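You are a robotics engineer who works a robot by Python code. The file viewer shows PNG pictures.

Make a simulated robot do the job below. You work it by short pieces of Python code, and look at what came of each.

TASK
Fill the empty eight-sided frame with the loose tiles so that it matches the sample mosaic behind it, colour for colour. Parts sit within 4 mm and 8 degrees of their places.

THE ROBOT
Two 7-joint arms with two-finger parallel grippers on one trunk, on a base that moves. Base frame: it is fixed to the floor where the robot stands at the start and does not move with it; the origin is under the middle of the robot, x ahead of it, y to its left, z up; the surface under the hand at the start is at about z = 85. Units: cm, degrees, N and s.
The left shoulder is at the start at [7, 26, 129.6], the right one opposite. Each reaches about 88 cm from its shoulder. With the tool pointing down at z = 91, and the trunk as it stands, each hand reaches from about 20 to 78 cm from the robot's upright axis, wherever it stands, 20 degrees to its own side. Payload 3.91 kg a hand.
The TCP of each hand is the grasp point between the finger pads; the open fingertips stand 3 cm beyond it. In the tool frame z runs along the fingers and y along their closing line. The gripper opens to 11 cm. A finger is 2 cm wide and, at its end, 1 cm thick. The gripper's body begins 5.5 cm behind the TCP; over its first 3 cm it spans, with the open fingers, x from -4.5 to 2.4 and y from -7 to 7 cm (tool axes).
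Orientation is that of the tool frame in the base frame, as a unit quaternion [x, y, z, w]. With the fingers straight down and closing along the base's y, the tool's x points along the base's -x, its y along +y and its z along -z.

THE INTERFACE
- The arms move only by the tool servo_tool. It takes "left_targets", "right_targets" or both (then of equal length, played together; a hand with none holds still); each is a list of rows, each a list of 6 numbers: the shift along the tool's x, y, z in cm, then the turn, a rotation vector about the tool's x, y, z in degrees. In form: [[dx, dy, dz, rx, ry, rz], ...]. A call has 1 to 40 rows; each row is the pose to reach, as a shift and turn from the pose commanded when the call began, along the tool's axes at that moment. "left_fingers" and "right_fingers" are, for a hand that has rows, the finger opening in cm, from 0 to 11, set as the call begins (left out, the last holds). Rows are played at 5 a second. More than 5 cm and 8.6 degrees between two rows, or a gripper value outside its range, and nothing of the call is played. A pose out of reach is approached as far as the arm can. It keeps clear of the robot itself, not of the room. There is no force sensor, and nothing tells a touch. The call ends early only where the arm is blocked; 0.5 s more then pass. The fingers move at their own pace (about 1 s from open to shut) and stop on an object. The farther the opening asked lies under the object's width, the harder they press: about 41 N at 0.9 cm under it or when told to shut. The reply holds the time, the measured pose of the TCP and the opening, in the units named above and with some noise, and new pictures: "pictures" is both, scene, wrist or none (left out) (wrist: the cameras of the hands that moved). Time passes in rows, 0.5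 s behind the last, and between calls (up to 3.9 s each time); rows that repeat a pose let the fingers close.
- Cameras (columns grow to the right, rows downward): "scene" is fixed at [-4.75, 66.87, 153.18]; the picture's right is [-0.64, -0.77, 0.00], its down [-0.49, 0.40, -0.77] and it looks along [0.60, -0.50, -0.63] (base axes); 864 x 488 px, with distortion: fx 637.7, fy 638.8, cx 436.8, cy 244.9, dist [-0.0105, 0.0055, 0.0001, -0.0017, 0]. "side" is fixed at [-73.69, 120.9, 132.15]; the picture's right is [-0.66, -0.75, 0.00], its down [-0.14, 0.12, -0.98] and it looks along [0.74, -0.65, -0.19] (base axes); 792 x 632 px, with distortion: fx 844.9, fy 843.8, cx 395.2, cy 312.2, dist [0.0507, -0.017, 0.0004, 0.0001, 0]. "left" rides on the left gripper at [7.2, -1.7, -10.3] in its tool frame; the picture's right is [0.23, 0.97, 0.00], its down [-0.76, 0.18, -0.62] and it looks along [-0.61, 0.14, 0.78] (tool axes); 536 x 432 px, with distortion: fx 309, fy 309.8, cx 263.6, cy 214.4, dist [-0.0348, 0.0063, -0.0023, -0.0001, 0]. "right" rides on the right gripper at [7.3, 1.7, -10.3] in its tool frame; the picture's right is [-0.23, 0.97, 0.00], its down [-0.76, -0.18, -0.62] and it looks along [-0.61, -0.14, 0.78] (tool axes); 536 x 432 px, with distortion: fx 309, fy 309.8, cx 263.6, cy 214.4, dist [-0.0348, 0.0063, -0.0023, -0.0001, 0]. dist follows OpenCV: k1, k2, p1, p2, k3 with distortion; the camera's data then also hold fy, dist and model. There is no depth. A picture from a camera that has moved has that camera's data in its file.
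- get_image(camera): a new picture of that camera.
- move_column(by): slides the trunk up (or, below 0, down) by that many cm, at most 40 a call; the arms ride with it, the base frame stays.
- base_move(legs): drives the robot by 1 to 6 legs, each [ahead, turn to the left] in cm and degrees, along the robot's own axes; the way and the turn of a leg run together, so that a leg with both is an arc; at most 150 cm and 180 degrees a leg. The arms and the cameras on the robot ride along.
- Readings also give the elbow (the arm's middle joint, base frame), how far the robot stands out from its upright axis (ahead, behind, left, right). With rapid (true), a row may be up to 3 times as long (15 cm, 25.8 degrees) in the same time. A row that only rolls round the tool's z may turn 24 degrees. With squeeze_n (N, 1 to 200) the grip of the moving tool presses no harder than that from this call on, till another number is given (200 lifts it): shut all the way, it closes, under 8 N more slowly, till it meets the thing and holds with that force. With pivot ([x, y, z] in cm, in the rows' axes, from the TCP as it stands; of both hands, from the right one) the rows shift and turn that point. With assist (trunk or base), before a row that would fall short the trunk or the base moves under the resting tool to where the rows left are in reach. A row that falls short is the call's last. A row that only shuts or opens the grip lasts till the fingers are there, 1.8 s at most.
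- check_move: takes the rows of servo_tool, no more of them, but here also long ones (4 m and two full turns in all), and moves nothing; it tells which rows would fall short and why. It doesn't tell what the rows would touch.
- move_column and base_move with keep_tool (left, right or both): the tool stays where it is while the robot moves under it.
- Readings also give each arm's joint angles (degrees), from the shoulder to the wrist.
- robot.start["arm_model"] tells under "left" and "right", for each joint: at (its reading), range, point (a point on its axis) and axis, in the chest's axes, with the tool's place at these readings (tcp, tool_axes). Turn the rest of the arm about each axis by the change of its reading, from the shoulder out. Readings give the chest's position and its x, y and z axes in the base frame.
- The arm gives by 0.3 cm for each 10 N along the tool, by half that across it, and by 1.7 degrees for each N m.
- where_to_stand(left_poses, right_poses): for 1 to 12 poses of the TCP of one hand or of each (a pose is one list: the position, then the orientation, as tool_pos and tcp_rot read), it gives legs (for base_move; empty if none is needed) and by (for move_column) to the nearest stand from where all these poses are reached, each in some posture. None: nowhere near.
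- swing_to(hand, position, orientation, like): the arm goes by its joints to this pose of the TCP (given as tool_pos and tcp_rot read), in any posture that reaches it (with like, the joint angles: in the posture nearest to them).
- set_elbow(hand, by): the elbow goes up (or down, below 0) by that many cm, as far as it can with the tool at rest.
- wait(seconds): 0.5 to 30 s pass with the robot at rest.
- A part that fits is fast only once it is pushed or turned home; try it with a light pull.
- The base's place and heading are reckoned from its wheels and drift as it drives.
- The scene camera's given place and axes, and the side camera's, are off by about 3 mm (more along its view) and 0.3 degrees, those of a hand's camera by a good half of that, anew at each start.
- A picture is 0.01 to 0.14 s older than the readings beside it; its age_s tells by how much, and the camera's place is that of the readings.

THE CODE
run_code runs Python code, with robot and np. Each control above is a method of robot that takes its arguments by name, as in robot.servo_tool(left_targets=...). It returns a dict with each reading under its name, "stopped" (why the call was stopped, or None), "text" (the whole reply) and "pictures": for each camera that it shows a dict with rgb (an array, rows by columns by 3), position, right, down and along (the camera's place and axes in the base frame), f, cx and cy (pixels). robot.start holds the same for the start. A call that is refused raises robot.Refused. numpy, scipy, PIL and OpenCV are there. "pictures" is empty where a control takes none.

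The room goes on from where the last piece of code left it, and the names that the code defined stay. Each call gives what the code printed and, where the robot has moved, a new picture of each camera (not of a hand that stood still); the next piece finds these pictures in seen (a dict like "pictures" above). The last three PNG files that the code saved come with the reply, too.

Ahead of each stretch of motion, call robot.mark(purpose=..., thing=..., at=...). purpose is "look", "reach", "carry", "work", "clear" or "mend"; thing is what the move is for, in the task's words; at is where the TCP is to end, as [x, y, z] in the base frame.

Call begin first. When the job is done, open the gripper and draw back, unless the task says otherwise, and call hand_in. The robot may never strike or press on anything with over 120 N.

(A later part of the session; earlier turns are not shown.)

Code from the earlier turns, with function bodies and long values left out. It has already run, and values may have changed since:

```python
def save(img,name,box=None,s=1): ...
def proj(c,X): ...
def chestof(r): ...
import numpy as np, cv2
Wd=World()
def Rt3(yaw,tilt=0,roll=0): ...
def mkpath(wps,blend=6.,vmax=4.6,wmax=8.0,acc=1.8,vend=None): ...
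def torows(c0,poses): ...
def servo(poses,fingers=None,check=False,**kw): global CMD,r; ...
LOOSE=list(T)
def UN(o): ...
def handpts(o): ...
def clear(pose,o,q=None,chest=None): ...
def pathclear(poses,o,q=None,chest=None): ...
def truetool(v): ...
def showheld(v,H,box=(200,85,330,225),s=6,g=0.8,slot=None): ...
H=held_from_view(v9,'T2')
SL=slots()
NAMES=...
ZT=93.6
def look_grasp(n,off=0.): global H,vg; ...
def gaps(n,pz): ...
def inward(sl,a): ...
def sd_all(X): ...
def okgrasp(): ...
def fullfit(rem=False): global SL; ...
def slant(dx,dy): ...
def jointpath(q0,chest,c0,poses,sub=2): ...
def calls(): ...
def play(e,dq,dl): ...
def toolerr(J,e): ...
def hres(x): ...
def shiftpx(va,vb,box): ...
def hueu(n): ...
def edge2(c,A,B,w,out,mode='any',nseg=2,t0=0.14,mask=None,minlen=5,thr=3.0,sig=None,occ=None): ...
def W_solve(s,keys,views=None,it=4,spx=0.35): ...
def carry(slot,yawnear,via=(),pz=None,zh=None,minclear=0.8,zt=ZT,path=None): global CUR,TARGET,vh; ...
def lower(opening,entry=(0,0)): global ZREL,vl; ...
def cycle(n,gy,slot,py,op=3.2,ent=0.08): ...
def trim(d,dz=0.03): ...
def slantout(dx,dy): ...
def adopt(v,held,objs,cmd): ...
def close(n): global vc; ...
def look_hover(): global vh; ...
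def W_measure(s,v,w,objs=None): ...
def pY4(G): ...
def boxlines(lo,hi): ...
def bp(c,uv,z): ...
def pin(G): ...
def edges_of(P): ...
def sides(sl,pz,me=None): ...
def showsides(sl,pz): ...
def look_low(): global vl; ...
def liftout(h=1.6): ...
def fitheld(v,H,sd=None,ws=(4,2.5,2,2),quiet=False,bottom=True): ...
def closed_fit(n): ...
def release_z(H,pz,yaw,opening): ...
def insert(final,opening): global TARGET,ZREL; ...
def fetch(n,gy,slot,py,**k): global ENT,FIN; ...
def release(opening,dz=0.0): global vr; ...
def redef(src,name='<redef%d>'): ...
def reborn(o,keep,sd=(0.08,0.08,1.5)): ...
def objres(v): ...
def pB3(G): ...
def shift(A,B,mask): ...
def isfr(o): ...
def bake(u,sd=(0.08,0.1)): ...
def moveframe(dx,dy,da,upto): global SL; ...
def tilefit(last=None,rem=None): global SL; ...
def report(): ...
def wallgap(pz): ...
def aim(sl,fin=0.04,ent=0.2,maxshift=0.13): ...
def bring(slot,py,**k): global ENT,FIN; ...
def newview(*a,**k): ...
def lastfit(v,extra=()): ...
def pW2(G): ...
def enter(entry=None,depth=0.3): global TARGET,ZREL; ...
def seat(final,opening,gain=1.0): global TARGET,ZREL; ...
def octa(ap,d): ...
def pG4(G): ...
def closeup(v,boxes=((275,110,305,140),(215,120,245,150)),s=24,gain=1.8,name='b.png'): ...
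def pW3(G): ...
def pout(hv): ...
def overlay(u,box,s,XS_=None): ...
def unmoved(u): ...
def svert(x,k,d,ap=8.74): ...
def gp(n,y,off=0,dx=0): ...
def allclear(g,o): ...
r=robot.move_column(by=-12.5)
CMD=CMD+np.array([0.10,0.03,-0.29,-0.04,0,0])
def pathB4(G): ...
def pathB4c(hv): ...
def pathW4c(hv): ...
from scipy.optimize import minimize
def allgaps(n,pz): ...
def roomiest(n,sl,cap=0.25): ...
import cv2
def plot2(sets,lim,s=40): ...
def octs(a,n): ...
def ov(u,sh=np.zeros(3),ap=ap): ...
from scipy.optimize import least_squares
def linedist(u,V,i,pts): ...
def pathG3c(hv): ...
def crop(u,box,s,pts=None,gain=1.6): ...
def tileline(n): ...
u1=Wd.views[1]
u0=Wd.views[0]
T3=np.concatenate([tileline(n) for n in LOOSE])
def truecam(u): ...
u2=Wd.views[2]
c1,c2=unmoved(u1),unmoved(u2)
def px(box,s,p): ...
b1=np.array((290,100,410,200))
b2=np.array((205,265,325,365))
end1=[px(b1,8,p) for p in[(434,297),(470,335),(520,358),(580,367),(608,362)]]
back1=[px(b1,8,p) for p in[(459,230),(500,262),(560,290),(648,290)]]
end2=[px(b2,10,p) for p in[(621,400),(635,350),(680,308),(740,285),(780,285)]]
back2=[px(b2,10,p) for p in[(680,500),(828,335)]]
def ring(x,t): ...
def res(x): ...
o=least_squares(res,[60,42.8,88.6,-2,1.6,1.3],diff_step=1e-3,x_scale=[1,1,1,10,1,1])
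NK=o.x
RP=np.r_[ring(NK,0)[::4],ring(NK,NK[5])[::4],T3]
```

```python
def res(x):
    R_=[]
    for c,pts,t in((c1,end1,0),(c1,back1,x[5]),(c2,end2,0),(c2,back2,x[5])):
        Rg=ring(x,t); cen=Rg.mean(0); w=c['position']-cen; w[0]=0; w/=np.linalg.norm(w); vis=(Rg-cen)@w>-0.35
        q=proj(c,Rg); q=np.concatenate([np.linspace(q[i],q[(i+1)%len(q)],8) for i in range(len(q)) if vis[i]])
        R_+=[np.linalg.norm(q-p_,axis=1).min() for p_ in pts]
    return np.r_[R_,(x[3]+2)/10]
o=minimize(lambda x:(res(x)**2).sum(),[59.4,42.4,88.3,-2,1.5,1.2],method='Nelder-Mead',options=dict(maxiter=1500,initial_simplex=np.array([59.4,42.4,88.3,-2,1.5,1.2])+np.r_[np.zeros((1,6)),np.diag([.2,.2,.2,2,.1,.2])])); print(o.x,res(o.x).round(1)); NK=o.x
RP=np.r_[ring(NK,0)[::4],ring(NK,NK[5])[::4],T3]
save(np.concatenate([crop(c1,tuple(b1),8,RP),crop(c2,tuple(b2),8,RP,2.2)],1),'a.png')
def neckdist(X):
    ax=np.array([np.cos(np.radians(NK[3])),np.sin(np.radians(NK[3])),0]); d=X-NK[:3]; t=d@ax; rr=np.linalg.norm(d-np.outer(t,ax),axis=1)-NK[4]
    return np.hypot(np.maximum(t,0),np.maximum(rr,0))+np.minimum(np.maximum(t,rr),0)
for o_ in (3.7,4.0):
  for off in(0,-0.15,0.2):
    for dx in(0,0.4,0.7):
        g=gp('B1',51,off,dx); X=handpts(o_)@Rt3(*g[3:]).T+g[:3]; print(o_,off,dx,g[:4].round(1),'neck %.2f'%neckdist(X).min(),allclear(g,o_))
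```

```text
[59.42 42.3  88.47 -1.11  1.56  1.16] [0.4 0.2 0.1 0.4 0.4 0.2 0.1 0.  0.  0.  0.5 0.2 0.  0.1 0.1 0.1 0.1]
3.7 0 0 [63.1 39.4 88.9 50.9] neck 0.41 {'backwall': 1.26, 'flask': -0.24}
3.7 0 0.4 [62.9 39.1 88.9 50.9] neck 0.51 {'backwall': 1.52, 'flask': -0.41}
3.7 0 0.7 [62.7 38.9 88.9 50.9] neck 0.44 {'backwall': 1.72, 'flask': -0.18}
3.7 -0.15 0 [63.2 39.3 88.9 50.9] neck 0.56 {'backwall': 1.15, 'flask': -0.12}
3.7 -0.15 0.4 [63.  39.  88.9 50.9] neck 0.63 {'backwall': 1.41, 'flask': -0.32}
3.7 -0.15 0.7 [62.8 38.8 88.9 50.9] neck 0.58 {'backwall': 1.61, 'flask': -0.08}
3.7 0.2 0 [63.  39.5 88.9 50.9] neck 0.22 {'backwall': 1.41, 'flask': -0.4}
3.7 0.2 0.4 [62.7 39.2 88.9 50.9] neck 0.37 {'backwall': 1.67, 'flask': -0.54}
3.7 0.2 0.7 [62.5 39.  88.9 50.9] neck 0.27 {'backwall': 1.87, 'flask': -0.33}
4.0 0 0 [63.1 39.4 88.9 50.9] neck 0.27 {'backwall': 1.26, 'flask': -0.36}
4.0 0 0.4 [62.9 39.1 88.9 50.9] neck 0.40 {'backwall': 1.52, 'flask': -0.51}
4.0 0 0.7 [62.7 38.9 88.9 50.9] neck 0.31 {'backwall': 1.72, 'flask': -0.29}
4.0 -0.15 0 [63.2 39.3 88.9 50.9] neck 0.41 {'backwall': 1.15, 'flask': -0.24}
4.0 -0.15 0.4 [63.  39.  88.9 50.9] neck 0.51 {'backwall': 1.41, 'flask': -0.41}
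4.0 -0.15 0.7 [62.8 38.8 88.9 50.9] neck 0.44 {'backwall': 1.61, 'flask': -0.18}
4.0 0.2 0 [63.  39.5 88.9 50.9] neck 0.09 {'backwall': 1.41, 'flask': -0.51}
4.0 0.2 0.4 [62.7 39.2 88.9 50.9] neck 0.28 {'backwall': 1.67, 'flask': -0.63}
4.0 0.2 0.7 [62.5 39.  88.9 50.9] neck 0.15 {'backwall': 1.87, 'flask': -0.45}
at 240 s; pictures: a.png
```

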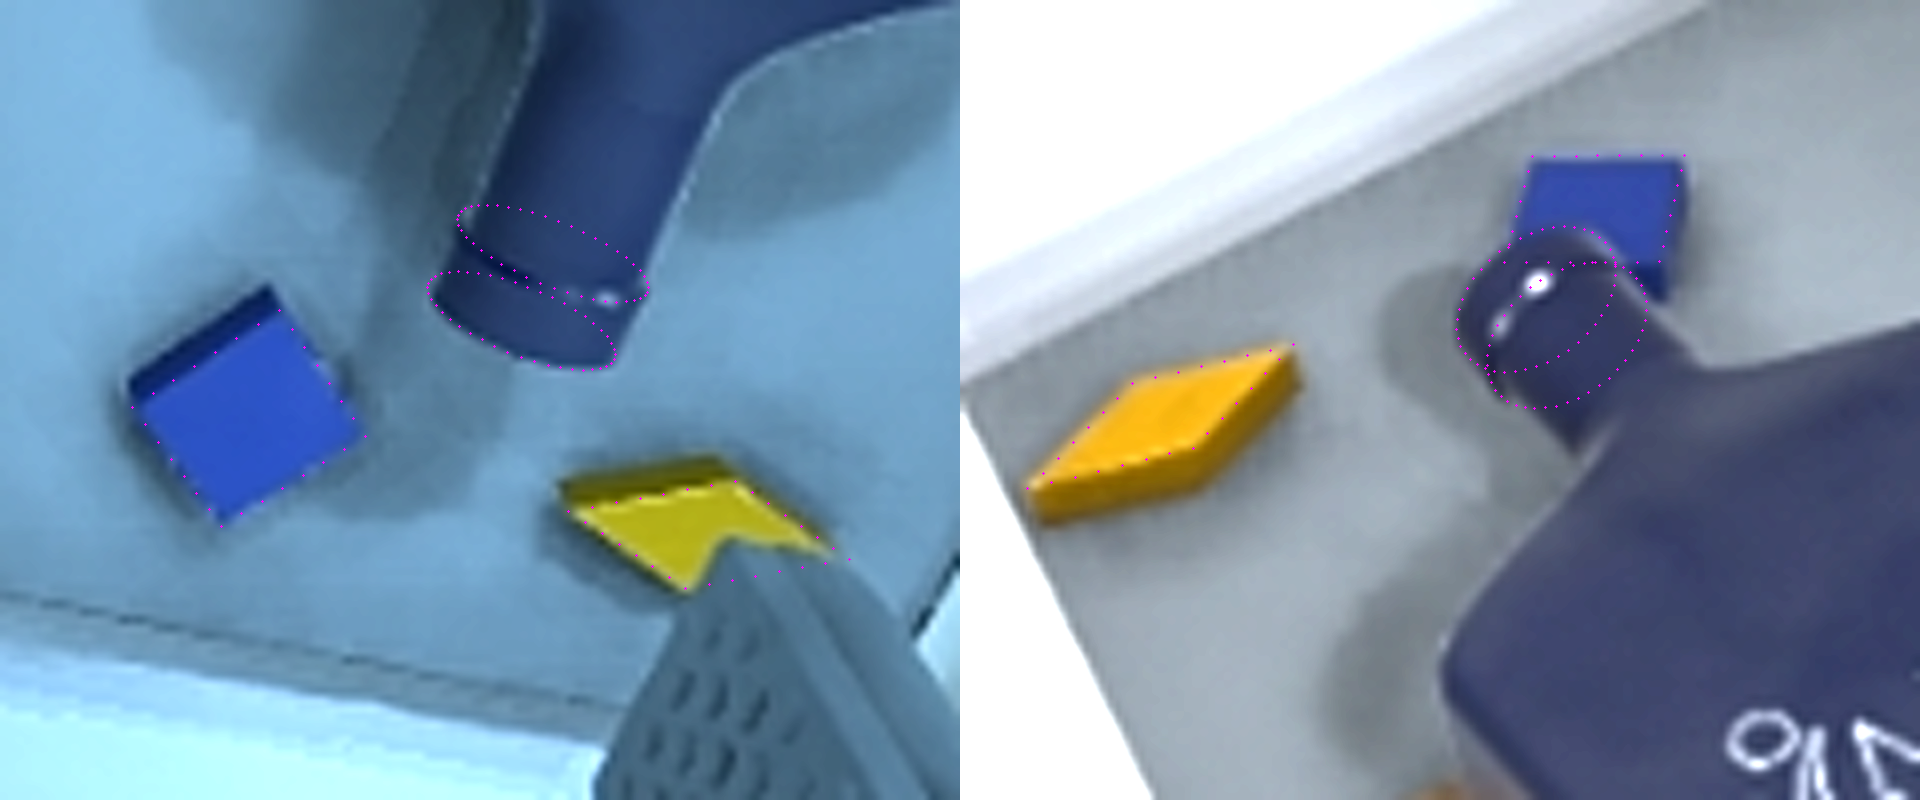

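```python
redef('''
def sd_all(X):
    D=_sd_old(X); Y=X.copy(); Y[:,1]+=0.16*np.clip(X[:,2]-87,0,14)
    D['easel']=np.minimum(sdbox(X,(43.3,-26.3,85),(59.4,-13.6,87.2)),sdbox(Y,(50.8,-22,85),(52.3,-15.0,101)))
    D['flask']=np.minimum(sdbox(X,(32,34,85),(53.6,52.5,89.6)),sdbox(X,(34,36,85),(55,51,91.5)))
    D['neck']=np.where(X[:,0]>50,neckdist(X),9.)
    return D
''')
O=3.7; G=gp('B1',51,-0.15,0.3); print(G,allclear(G,O))
P=G+[0.15,-0.45,2.9,0,0,0]-np.array([-0.2,0.02,0.04,0,0,0])
p=mkpath([CMD,np.r_[CMD[:2],ZT+0.3,CMD[3:]],np.r_[P[0]-0.2,P[1]-0.3,ZT+0.6,P[3:]],P],blend=[2.6,2.0],acc=1.7,vend=0.8)
c_,mg,Q=pathclear(p,O)
for pp,qq in zip(p,Q): 
    c=clear(pp,O,qq[:7],chestof(r)); print(pp[:4].round(1),round(c[0],1),c[1],qq[:7].round(0))
assert c_>1.0 and mg>1.5
robot.mark(purpose='reach',thing=NAMES['B'],at=G[:3].round(1).tolist())
servo(p,fingers=O,check=True); assert r['stopped'] is None
v=newview(); print(v['objs']); b1old=Wd.p['B1'].copy(); lastfit(v); print(b1old,Wd.p['B1'],Wd.p['Y1'],Wd.p['W1']); pt,RH=truetool(v); print('true-cmd',pt-CMD[:3])
cv_=unmoved(v); RP=np.r_[ring(NK,0)[::3],ring(NK,NK[5])[::3],np.concatenate([tileline(n) for n in LOOSE])]
save(crop(cv_,(0,0,536,290),3,RP,1.4),'a.png')
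```

```text
[63.04 39.09 88.93 50.9   0.    0.  ] {'backwall': 1.34, 'neck': 0.59}
rows 11 clear 1.0 backwall @10 margins [ 81.  26.  36.  45.  12. 110.  40.] ikerr 0.00 qend [  87.    3. -111.   66.  -69.    5.  116.]
[61.3 12.9 91.1 25.6] 3.0 arm_neck [  86.   41. -110.   97.  -68.   -5.  131.]
[61.3 13.6 93.3 26.3] 3.0 arm_neck [  89.   41. -109.   99.  -70.   -4.  132.]
[61.6 17.5 94.  30.1] 3.0 arm_neck [  89.   35. -109.   97.  -71.   -3.  132.]
[62.  21.9 94.  34.6] 3.0 arm_neck [  89.   29. -108.   94.  -71.   -2.  131.]
[62.3 26.4 94.1 39. ] 3.0 backwall [  89.   23. -108.   89.  -72.   -1.  129.]
[62.6 30.5 94.1 43.1] 2.4 backwall [  89.   16. -108.   84.  -71.    1.  126.]
[62.9 33.9 94.1 46.5] 1.8 backwall [  89.   11. -109.   78.  -71.    3.  123.]
[63.1 36.6 94.2 49.2] 1.5 backwall [  89.    7. -109.   73.  -71.    4.  120.]
[63.2 38.2 93.3 50.7] 1.2 backwall [  88.    4. -110.   69.  -70.    5.  117.]
[63.4 38.6 92.2 50.9] 1.0 backwall [  87.    3. -111.   67.  -69.    5.  116.]
[63.4 38.6 91.8 50.9] 1.0 backwall [  87.    3. -111.   66.  -69.    5.  116.]
t 242.3 stopped None n 11 meas [63.2  38.69 91.72 51.18  0.05  0.1 ] err [-0.19  0.07 -0.07  0.28  0.05  0.1 ] open 3.63 
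   q [86.0, 2.3, -111.0, 66.0, -69.1, 4.7, 115.5] elbow [54.02, 18.61, 126.69] chest z 130.23
['B1']
view 131 n 16 res 0.28 vcorr [ 0.01  0.   -0.01  0.    0.02  0.01]
[63.11 39.42 50.9 ] [63.18 39.37 51.48] [63.29 48.17 93.12] [ 60.63  29.65 -18.1 ]
true-cmd [-0.2   0.08 -0.06]
at 242 s; pictures: scene, right, side, a.png
```

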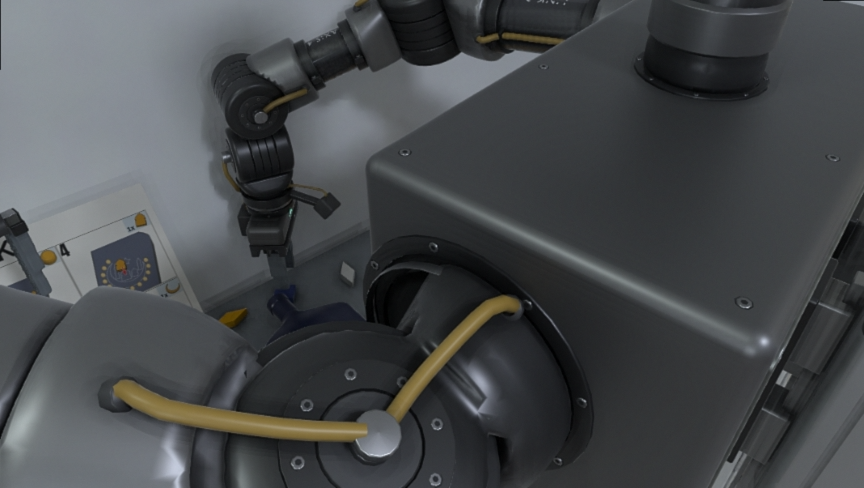

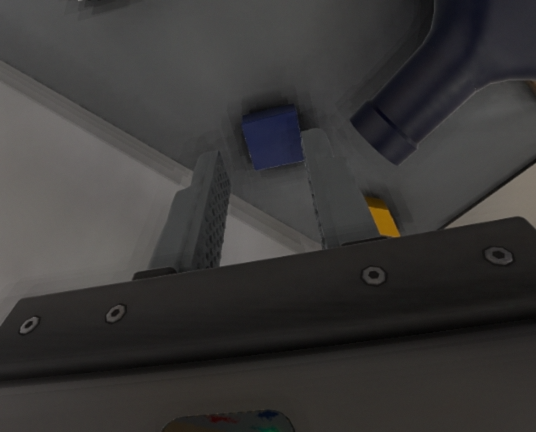

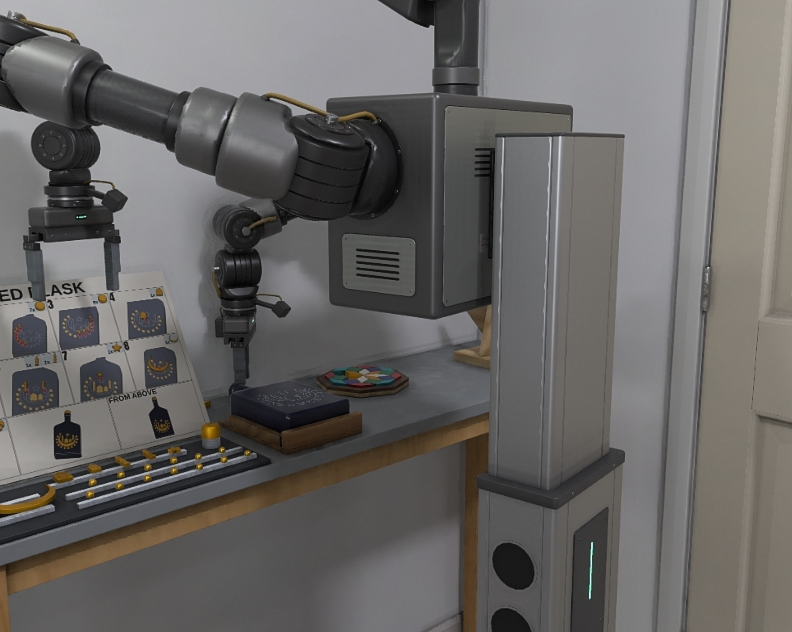

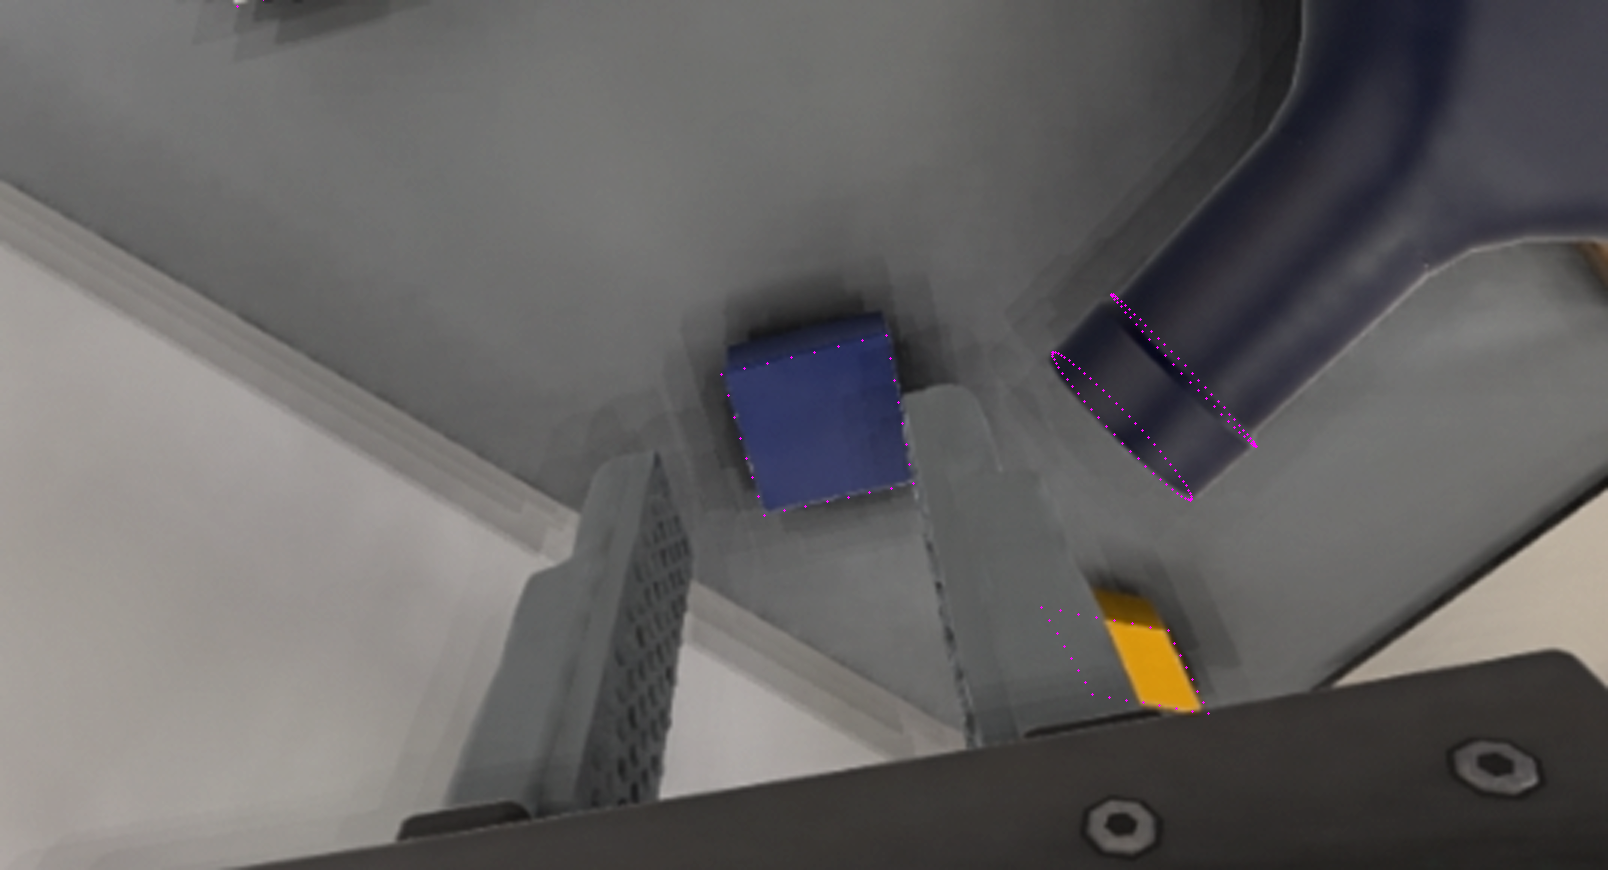

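```python
v131=v
for uv in [(0,181),(570,512),(950,735),(1310,688),(1607,465)]: print(uv,np.round(bp(cv_,np.array(uv)/3-0.33,85.14),2))
G=gp('B1',51,-0.08,0.3); print(G,allclear(G,3.63))
Gc=G-np.array([-0.2,0.06,-0.02,0.2,0,0])
p=mkpath([CMD,Gc+[0,0,1.2,0,0,0],Gc],blend=[0.7],acc=1.2,vend=0.5); print(p[:,:4].round(2))
print([allclear(pp+[-0.2,0.06,0,0,0,0],3.63) for pp in p])
servo(p,check=True); assert r['stopped'] is None
look_grasp('B1'); cv_=unmoved(vg); save(crop(cv_,(0,0,536,290),3,np.r_[ring(NK,0)[::3],tileline('B1')],1.4),'a.png')
```

```text
(0, 181) [[68.46 25.98 85.14]]
(570, 512) [[68.18 36.78 85.14]]
(950, 735) [[67.98 47.46 85.14]]
(1310, 688) [[61.51 53.32 85.14]]
(1607, 465) [[54.25 52.87 85.14]]
[63.05 39.09 88.93 51.48  0.    0.  ] {'backwall': 1.31, 'neck': 0.66}
[[63.36 38.72 91.4  50.99]
 [63.28 38.95 90.41 51.2 ]
 [63.25 39.03 89.61 51.28]
 [63.25 39.03 89.12 51.28]
 [63.25 39.03 88.95 51.28]]
[{'backwall': 1.23, 'neck': 1.35}, {'backwall': 1.3, 'neck': 1.15}, {'backwall': 1.32, 'neck': 0.87}, {'backwall': 1.32, 'neck': 0.69}, {'backwall': 1.32, 'neck': 0.65}]
t 243.6 stopped None n 5 meas [63.02 38.97 88.89 51.18 -0.1   0.05] err [-0.23 -0.06 -0.06 -0.1  -0.1   0.05] open 3.63 
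   q [83.0, 1.0, -112.1, 62.5, -67.1, 3.7, 113.8] elbow [53.36, 19.38, 124.54] chest z 130.23
view 132 n 16 res 0.18 vcorr [-0.03  0.03  0.04 -0.05 -0.02  0.  ]
true-cmd [-0.17 -0.05 -0.06]
tile in hand before closing [ 0.36   0.181 -2.623] angle 0.37 tilt [0.12 0.09]
depth 0.38 NOT OK
at 244 s; pictures: scene, right, side, a.png
```

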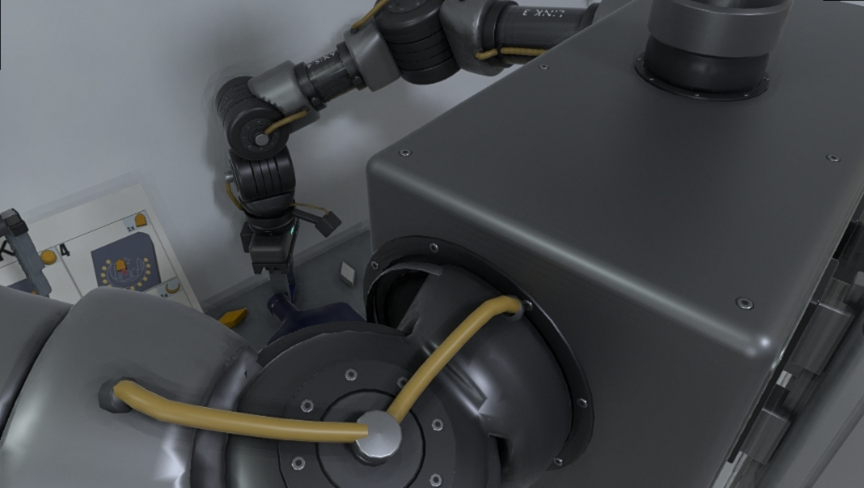

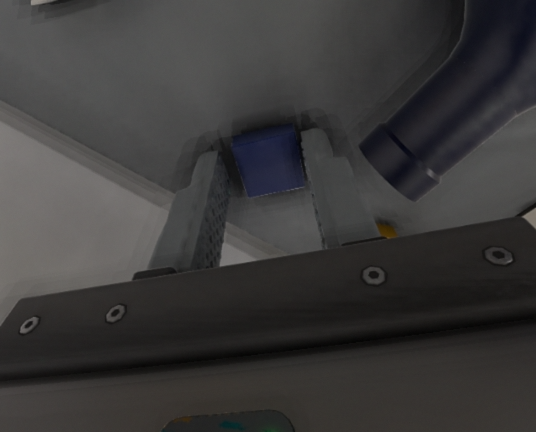

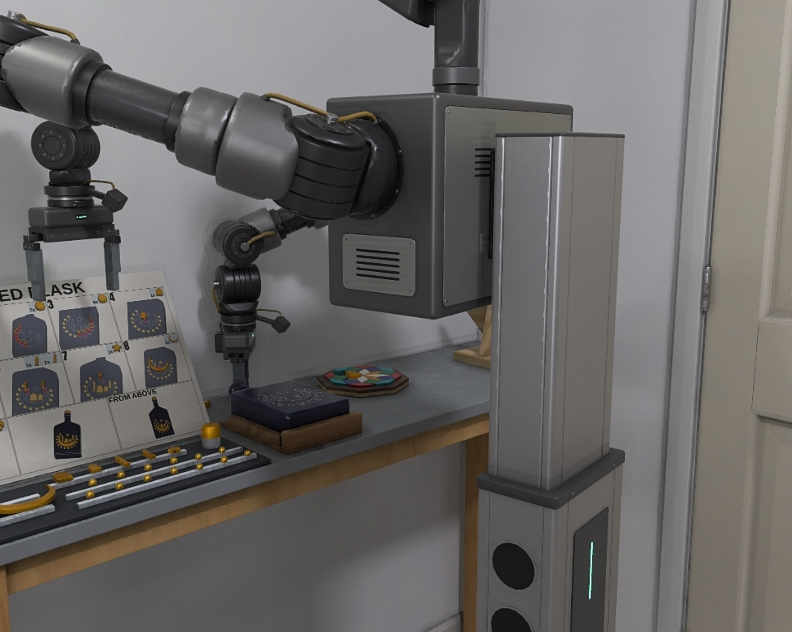

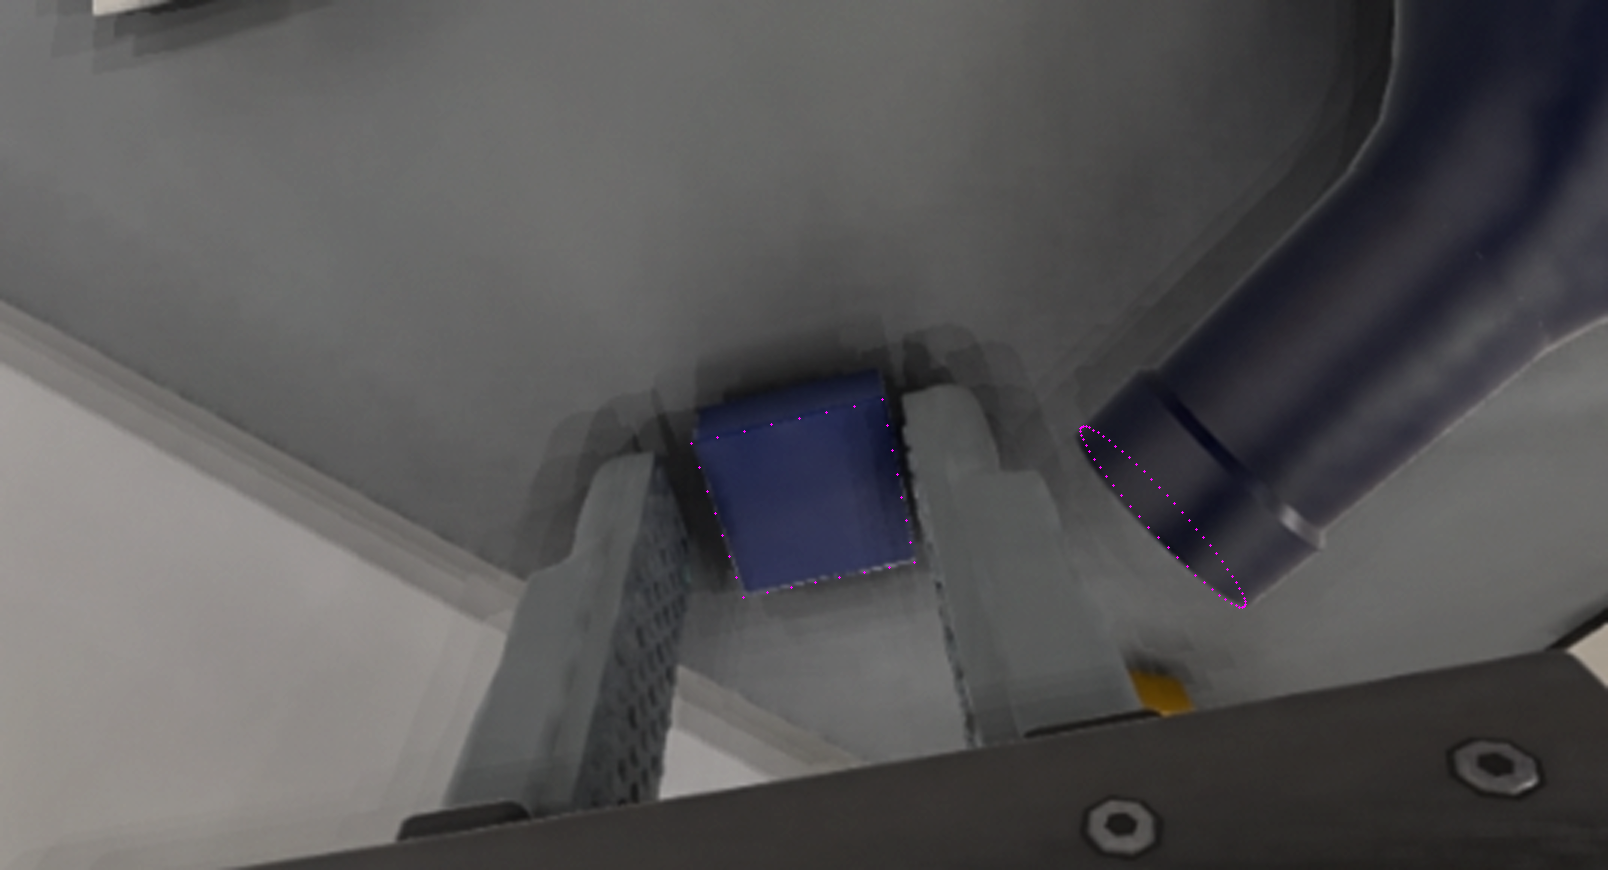

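```python
close('B1')
print(SL['q0'],[(np.round(n,2),s,g) for n,s,g in sides('q0',SL['q0'][1])])
for push in (0.15,0.2,0.25):
    s0=Wd.p['Y3f'].copy(); s0[:2]-=push*np.array([.34,.94]); print(push,(s0-SL['s0'][1]).round(2),{k:round(float(g),2) for k,g in allgaps('Y3',s0).items() if g<0.35})
save(showheld(vc,H,s=5),'b.png')
```

```text
t 244.2 stopped None n 1 meas [63.03 38.98 88.88 51.69  0.2   0.16] err [-0.22 -0.05 -0.07  0.42  0.2   0.16] open 2.84 
   q [83.0, 0.9, -112.2, 62.4, -67.0, 3.8, 113.3] elbow [53.32, 19.6, 124.63] chest z 130.23
settle while closing [0. 0. 0.] n 0 [] read dz -0.01
size says -0.34
mu [ 0.36   0.012 -2.754  0.     0.     0.089]
held [ 0.438  0.012 -2.765 -0.011  0.004  0.125] n 23 rms 1.05
('B', array([60.83, 16.79, 70.26])) [(array([-0.94,  0.34]), None, None), (array([-0.34, -0.94]), 's0', array([0.04, 0.04])), (array([ 0.94, -0.34]), 'o0', array([0.13, 0.14])), (array([0.34, 0.94]), 'o1', array([0.1, 0.1]))]
0.15 [-0.03 -0.08  0.08] {'o0': 0.24, 's4': 0.1, 's6': 0.17, 's5': 0.2, 's3': 0.28, 's7': 0.15, 'q7': 0.0}
0.2 [-0.05 -0.13  0.08] {'o0': 0.28, 's4': 0.14, 's6': 0.14, 's5': 0.2, 's3': 0.31, 's7': 0.1, 'q7': -0.03}
0.25 [-0.07 -0.17  0.08] {'o0': 0.31, 's4': 0.17, 's6': 0.1, 's5': 0.2, 's3': 0.35, 's7': 0.05, 'q7': -0.07}
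at 244 s; pictures: scene, right, side, b.png
```

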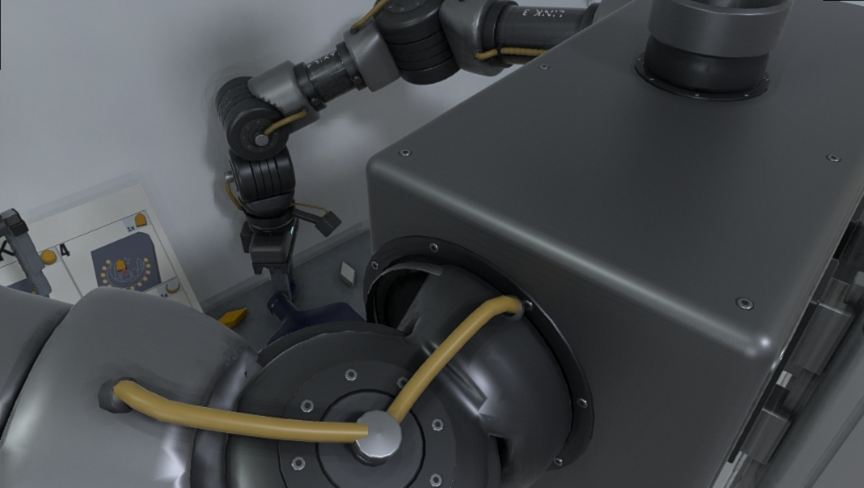

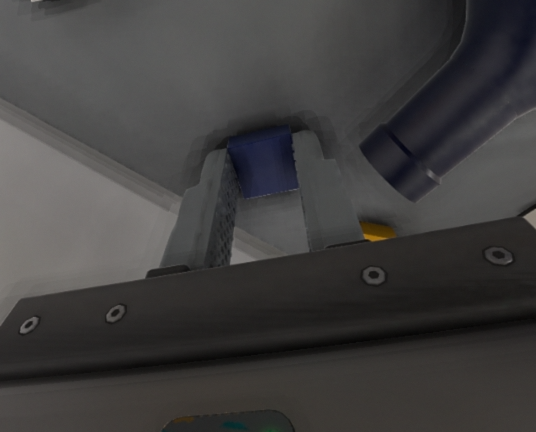

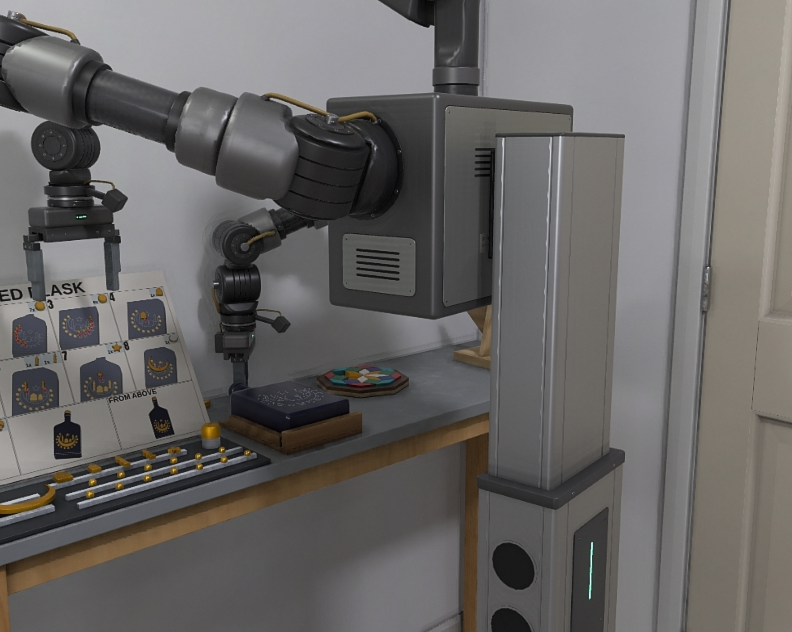

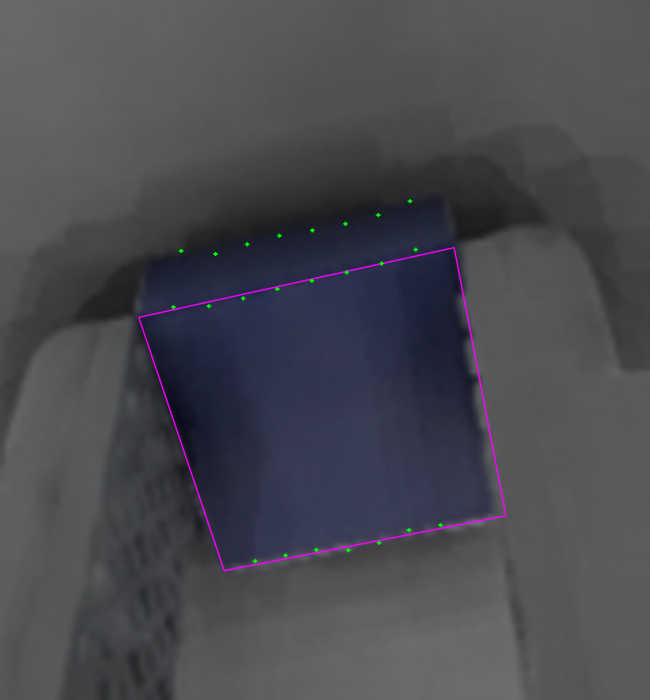

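```python
H['mu'][2]=-2.635; H['x']=H['mu'].copy(); H['sz']=0.015; fitheld(vc,H); H['x0']=H['x'].copy()
redef('''
def tilted(pz,zbot,nrm,theta,yawnear,half):
    """TCP pose: the held tile as at pz with its underside at zbot, then turned by theta about its lower edge on the -nrm side (the +nrm side rises)"""
    g=toolfor(H,pz,zbot,yawnear); n3=np.r_[nrm,0]; Ept=np.r_[pz[:2],zbot]-half*n3
    Rr=Rot.from_rotvec(np.radians(theta)*np.cross(n3,[0,0,1.])).as_matrix()
    return pose6(Ept+Rr@(g[:3]-Ept),Rr@Rt3(*g[3:]),g[3])
def heldcorners(v):
    p_,RH=truetool(v); Rr=RH@Rot.from_rotvec(np.radians([H['x'][4],H['x'][5],0])).as_matrix()@Rz(H['x'][3])
    sq=issq(H['n']); P=poly(sq,0,0,0,Wd.p['s'][0 if sq else 1])
    return p_+RH@H['x'][:3]+np.c_[P,np.full(4,-Wd.p['h'][0])]@Rr.T
''')
a=np.radians(SL['q0'][1][2]); nq=np.array([np.cos(a),np.sin(a)]); tq=np.array([nq[1],-nq[0]]); TOP=Wd.p['fz'][1]+Wd.p['h'][0]; HS=Wd.p['s'][0]/2
def qpose(s,t):  # s: gap to the yellow tile, t: gap to the teal tile
    return SL['q0'][1]+np.r_[(s-0.04)*nq-(t-0.135)*tq,0]
showsides('q0',qpose(0.33,0.22))
HBIAS=np.array([-0.2,0.03,0.02,0,0,0])
hv=tilted(qpose(0.33,0.22),TOP+0.35,nq,8,70,HS)-HBIAS; print(hv, Rt3(*hv[3:])[:,2])
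p=mkpath([CMD,np.r_[CMD[:2]+[0.1,-0.3],ZT,CMD[3:]],np.r_[hv[:2],ZT+0.3,hv[3:]],hv],blend=[2.4,1.5],acc=1.7,vend=0.4)
c_,mg,Q=pathclear(p,2.91)
for pp,qq in zip(p,Q): 
    c=clear(pp,2.91,qq[:7],chestof(r)); print(pp.round(1),round(c[0],1),c[1],qq[:7].round(0))
print(robot.check_move(right_targets=torows(CMD,p))['text'])
```

```text
held [ 0.392  0.012 -2.637 -0.078  0.011  0.089] n 23 rms 0.99
   sides [None, ('s0', [0.33, 0.33]), ('o0', [0.22, 0.22]), ('o1', [-0.19, -0.19])]
[60.74 16.19 91.33 70.34 -8.    0.01] [ 0.05  0.13 -0.99]
rows 14 clear 1.1 backwall @1 margins [ 80.  24.  34.  41.  14. 109.  57.] ikerr 0.00 qend [  87.   42. -113.  101.  -58.   -6.   88.]
[63.3 39.  89.8 51.3  0.   0. ] 1.1 backwall [  84.    1. -112.   63.  -68.    4.  114.]
[63.3 38.7 92.1 51.4 -0.   0. ] 1.1 backwall [  86.    2. -110.   66.  -70.    5.  115.]
[63.  35.8 93.6 53.8 -1.1  0. ] 1.4 backwall [  88.    9. -109.   75.  -70.    2.  115.]
[62.6 32.  93.7 56.9 -2.4  0. ] 2.0 backwall [  88.   15. -109.   84.  -68.   -0.  113.]
[62.2 28.7 93.7 59.8 -3.6  0. ] 2.5 backwall [  89.   21. -110.   90.  -67.   -2.  110.]
[61.8 25.7 93.8 62.3 -4.6  0. ] 2.9 backwall [  89.   26. -110.   94.  -65.   -4.  106.]
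[61.5 23.  93.8 64.6 -5.6  0. ] 3.0 arm_neck [  90.   31. -111.   98.  -64.   -4.  103.]
[61.3 20.7 93.8 66.5 -6.4  0. ] 3.0 arm_neck [  90.   35. -111.  100.  -62.   -5.   99.]
[61.  18.7 93.9 68.2 -7.1  0. ] 3.0 arm_neck [  90.   38. -112.  102.  -61.   -5.   95.]
[60.9 17.1 93.8 69.5 -7.7  0. ] 3.0 arm_neck [  90.   41. -112.  103.  -61.   -5.   92.]
[60.8 16.3 93.  70.3 -8.   0. ] 3.0 arm_neck [  89.   42. -113.  103.  -59.   -6.   90.]
[60.7 16.2 92.1 70.3 -8.   0. ] 3.0 arm_neck [  88.   42. -113.  102.  -58.   -6.   89.]
[60.7 16.2 91.5 70.3 -8.   0. ] 3.0 arm_neck [  88.   42. -113.  101.  -58.   -6.   89.]
[60.7 16.2 91.3 70.3 -8.   0. ] 3.0 arm_neck [  87.   42. -113.  101.  -58.   -6.   88.]
every row is in reach
at 244 s; pictures: scene, side
```

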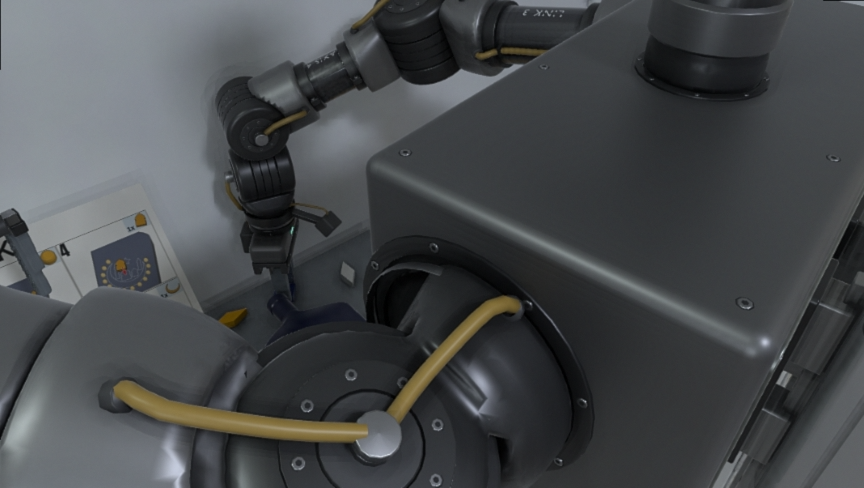

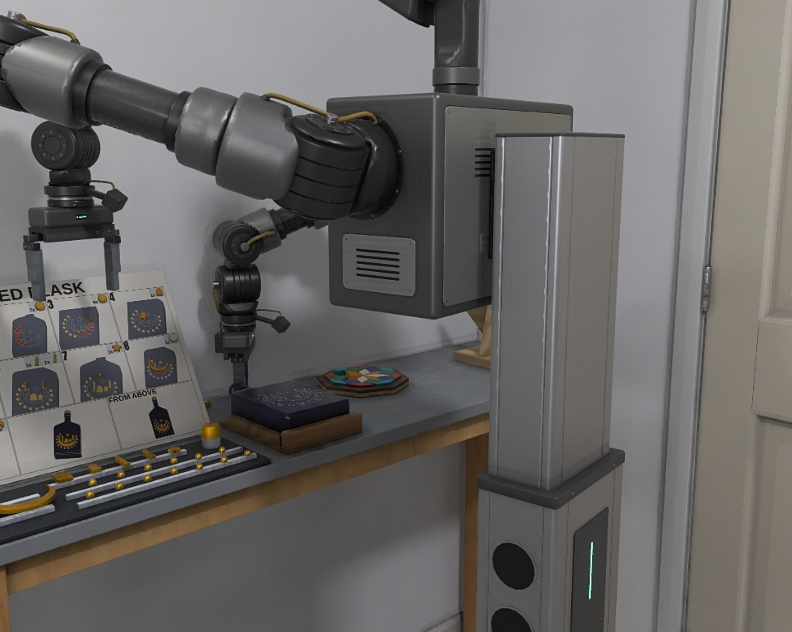

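```python
pB1=p.copy()
carry('q0',70,pz=qpose(0.33,0.22),path=lambda h:pB1,minclear=1.0)
redef('''
def edgeinfo(v):
    C=heldcorners(v); c0=SL['q0'][1][:2]; out=[]
    for c in C: out.append((round(float((c[:2]-c0)@nq),2),round(float((c[:2]-c0)@tq),2),round(float(c[2]-TOP),2)))
    print('corners (n,t,z-top)',sorted(out),' yellow face at %.2f, red face at %.2f, teal face at %.2f'%(-HS-0.04,HS+0.10,HS+0.135))
''')
edgeinfo(vh)
```

```text
rows 14 clear 1.1 backwall @1 margins [ 80.  24.  34.  41.  14. 109.  57.] ikerr 0.00 qend [  87.   42. -113.  101.  -58.   -6.   88.]
t 247.3 stopped None n 14 meas [60.49 16.38 91.42 70.26 -7.85  0.2 ] err [-0.25  0.19  0.09 -0.08  0.15  0.19] open 2.84 
   q [89.4, 41.4, -115.4, 102.6, -56.9, -6.1, 90.1] elbow [51.21, -6.52, 127.59] chest z 129.39
view 134 n 67 res 0.2 vcorr [ 0.04 -0.14 -0.01 -0.08 -0.32  0.25]
view 134 n 67 res 0.21 vcorr [ 0.04 -0.14 -0.01 -0.09 -0.33  0.26]
held [ 0.362  0.012 -2.637  0.128 -0.008  0.121] n 23 rms 0.98
in-hand change [-0.03  -0.     0.     0.206]
true-cmd [-0.28  0.11  0.  ]
tile [60.777 17.127 87.66  69.921] tilt [-2.95 -7.23] -> d [ 0.068 -0.035 -1.656  0.338]
corners (n,t,z-top) [(-1.15, 1.29, 0.34), (-1.13, -1.62, 0.32), (1.73, 1.3, 0.73), (1.75, -1.61, 0.72)]  yellow face at -1.50, red face at 1.56, teal face at 1.59
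at 247 s; pictures: scene, right, side, a.png, b.png
```

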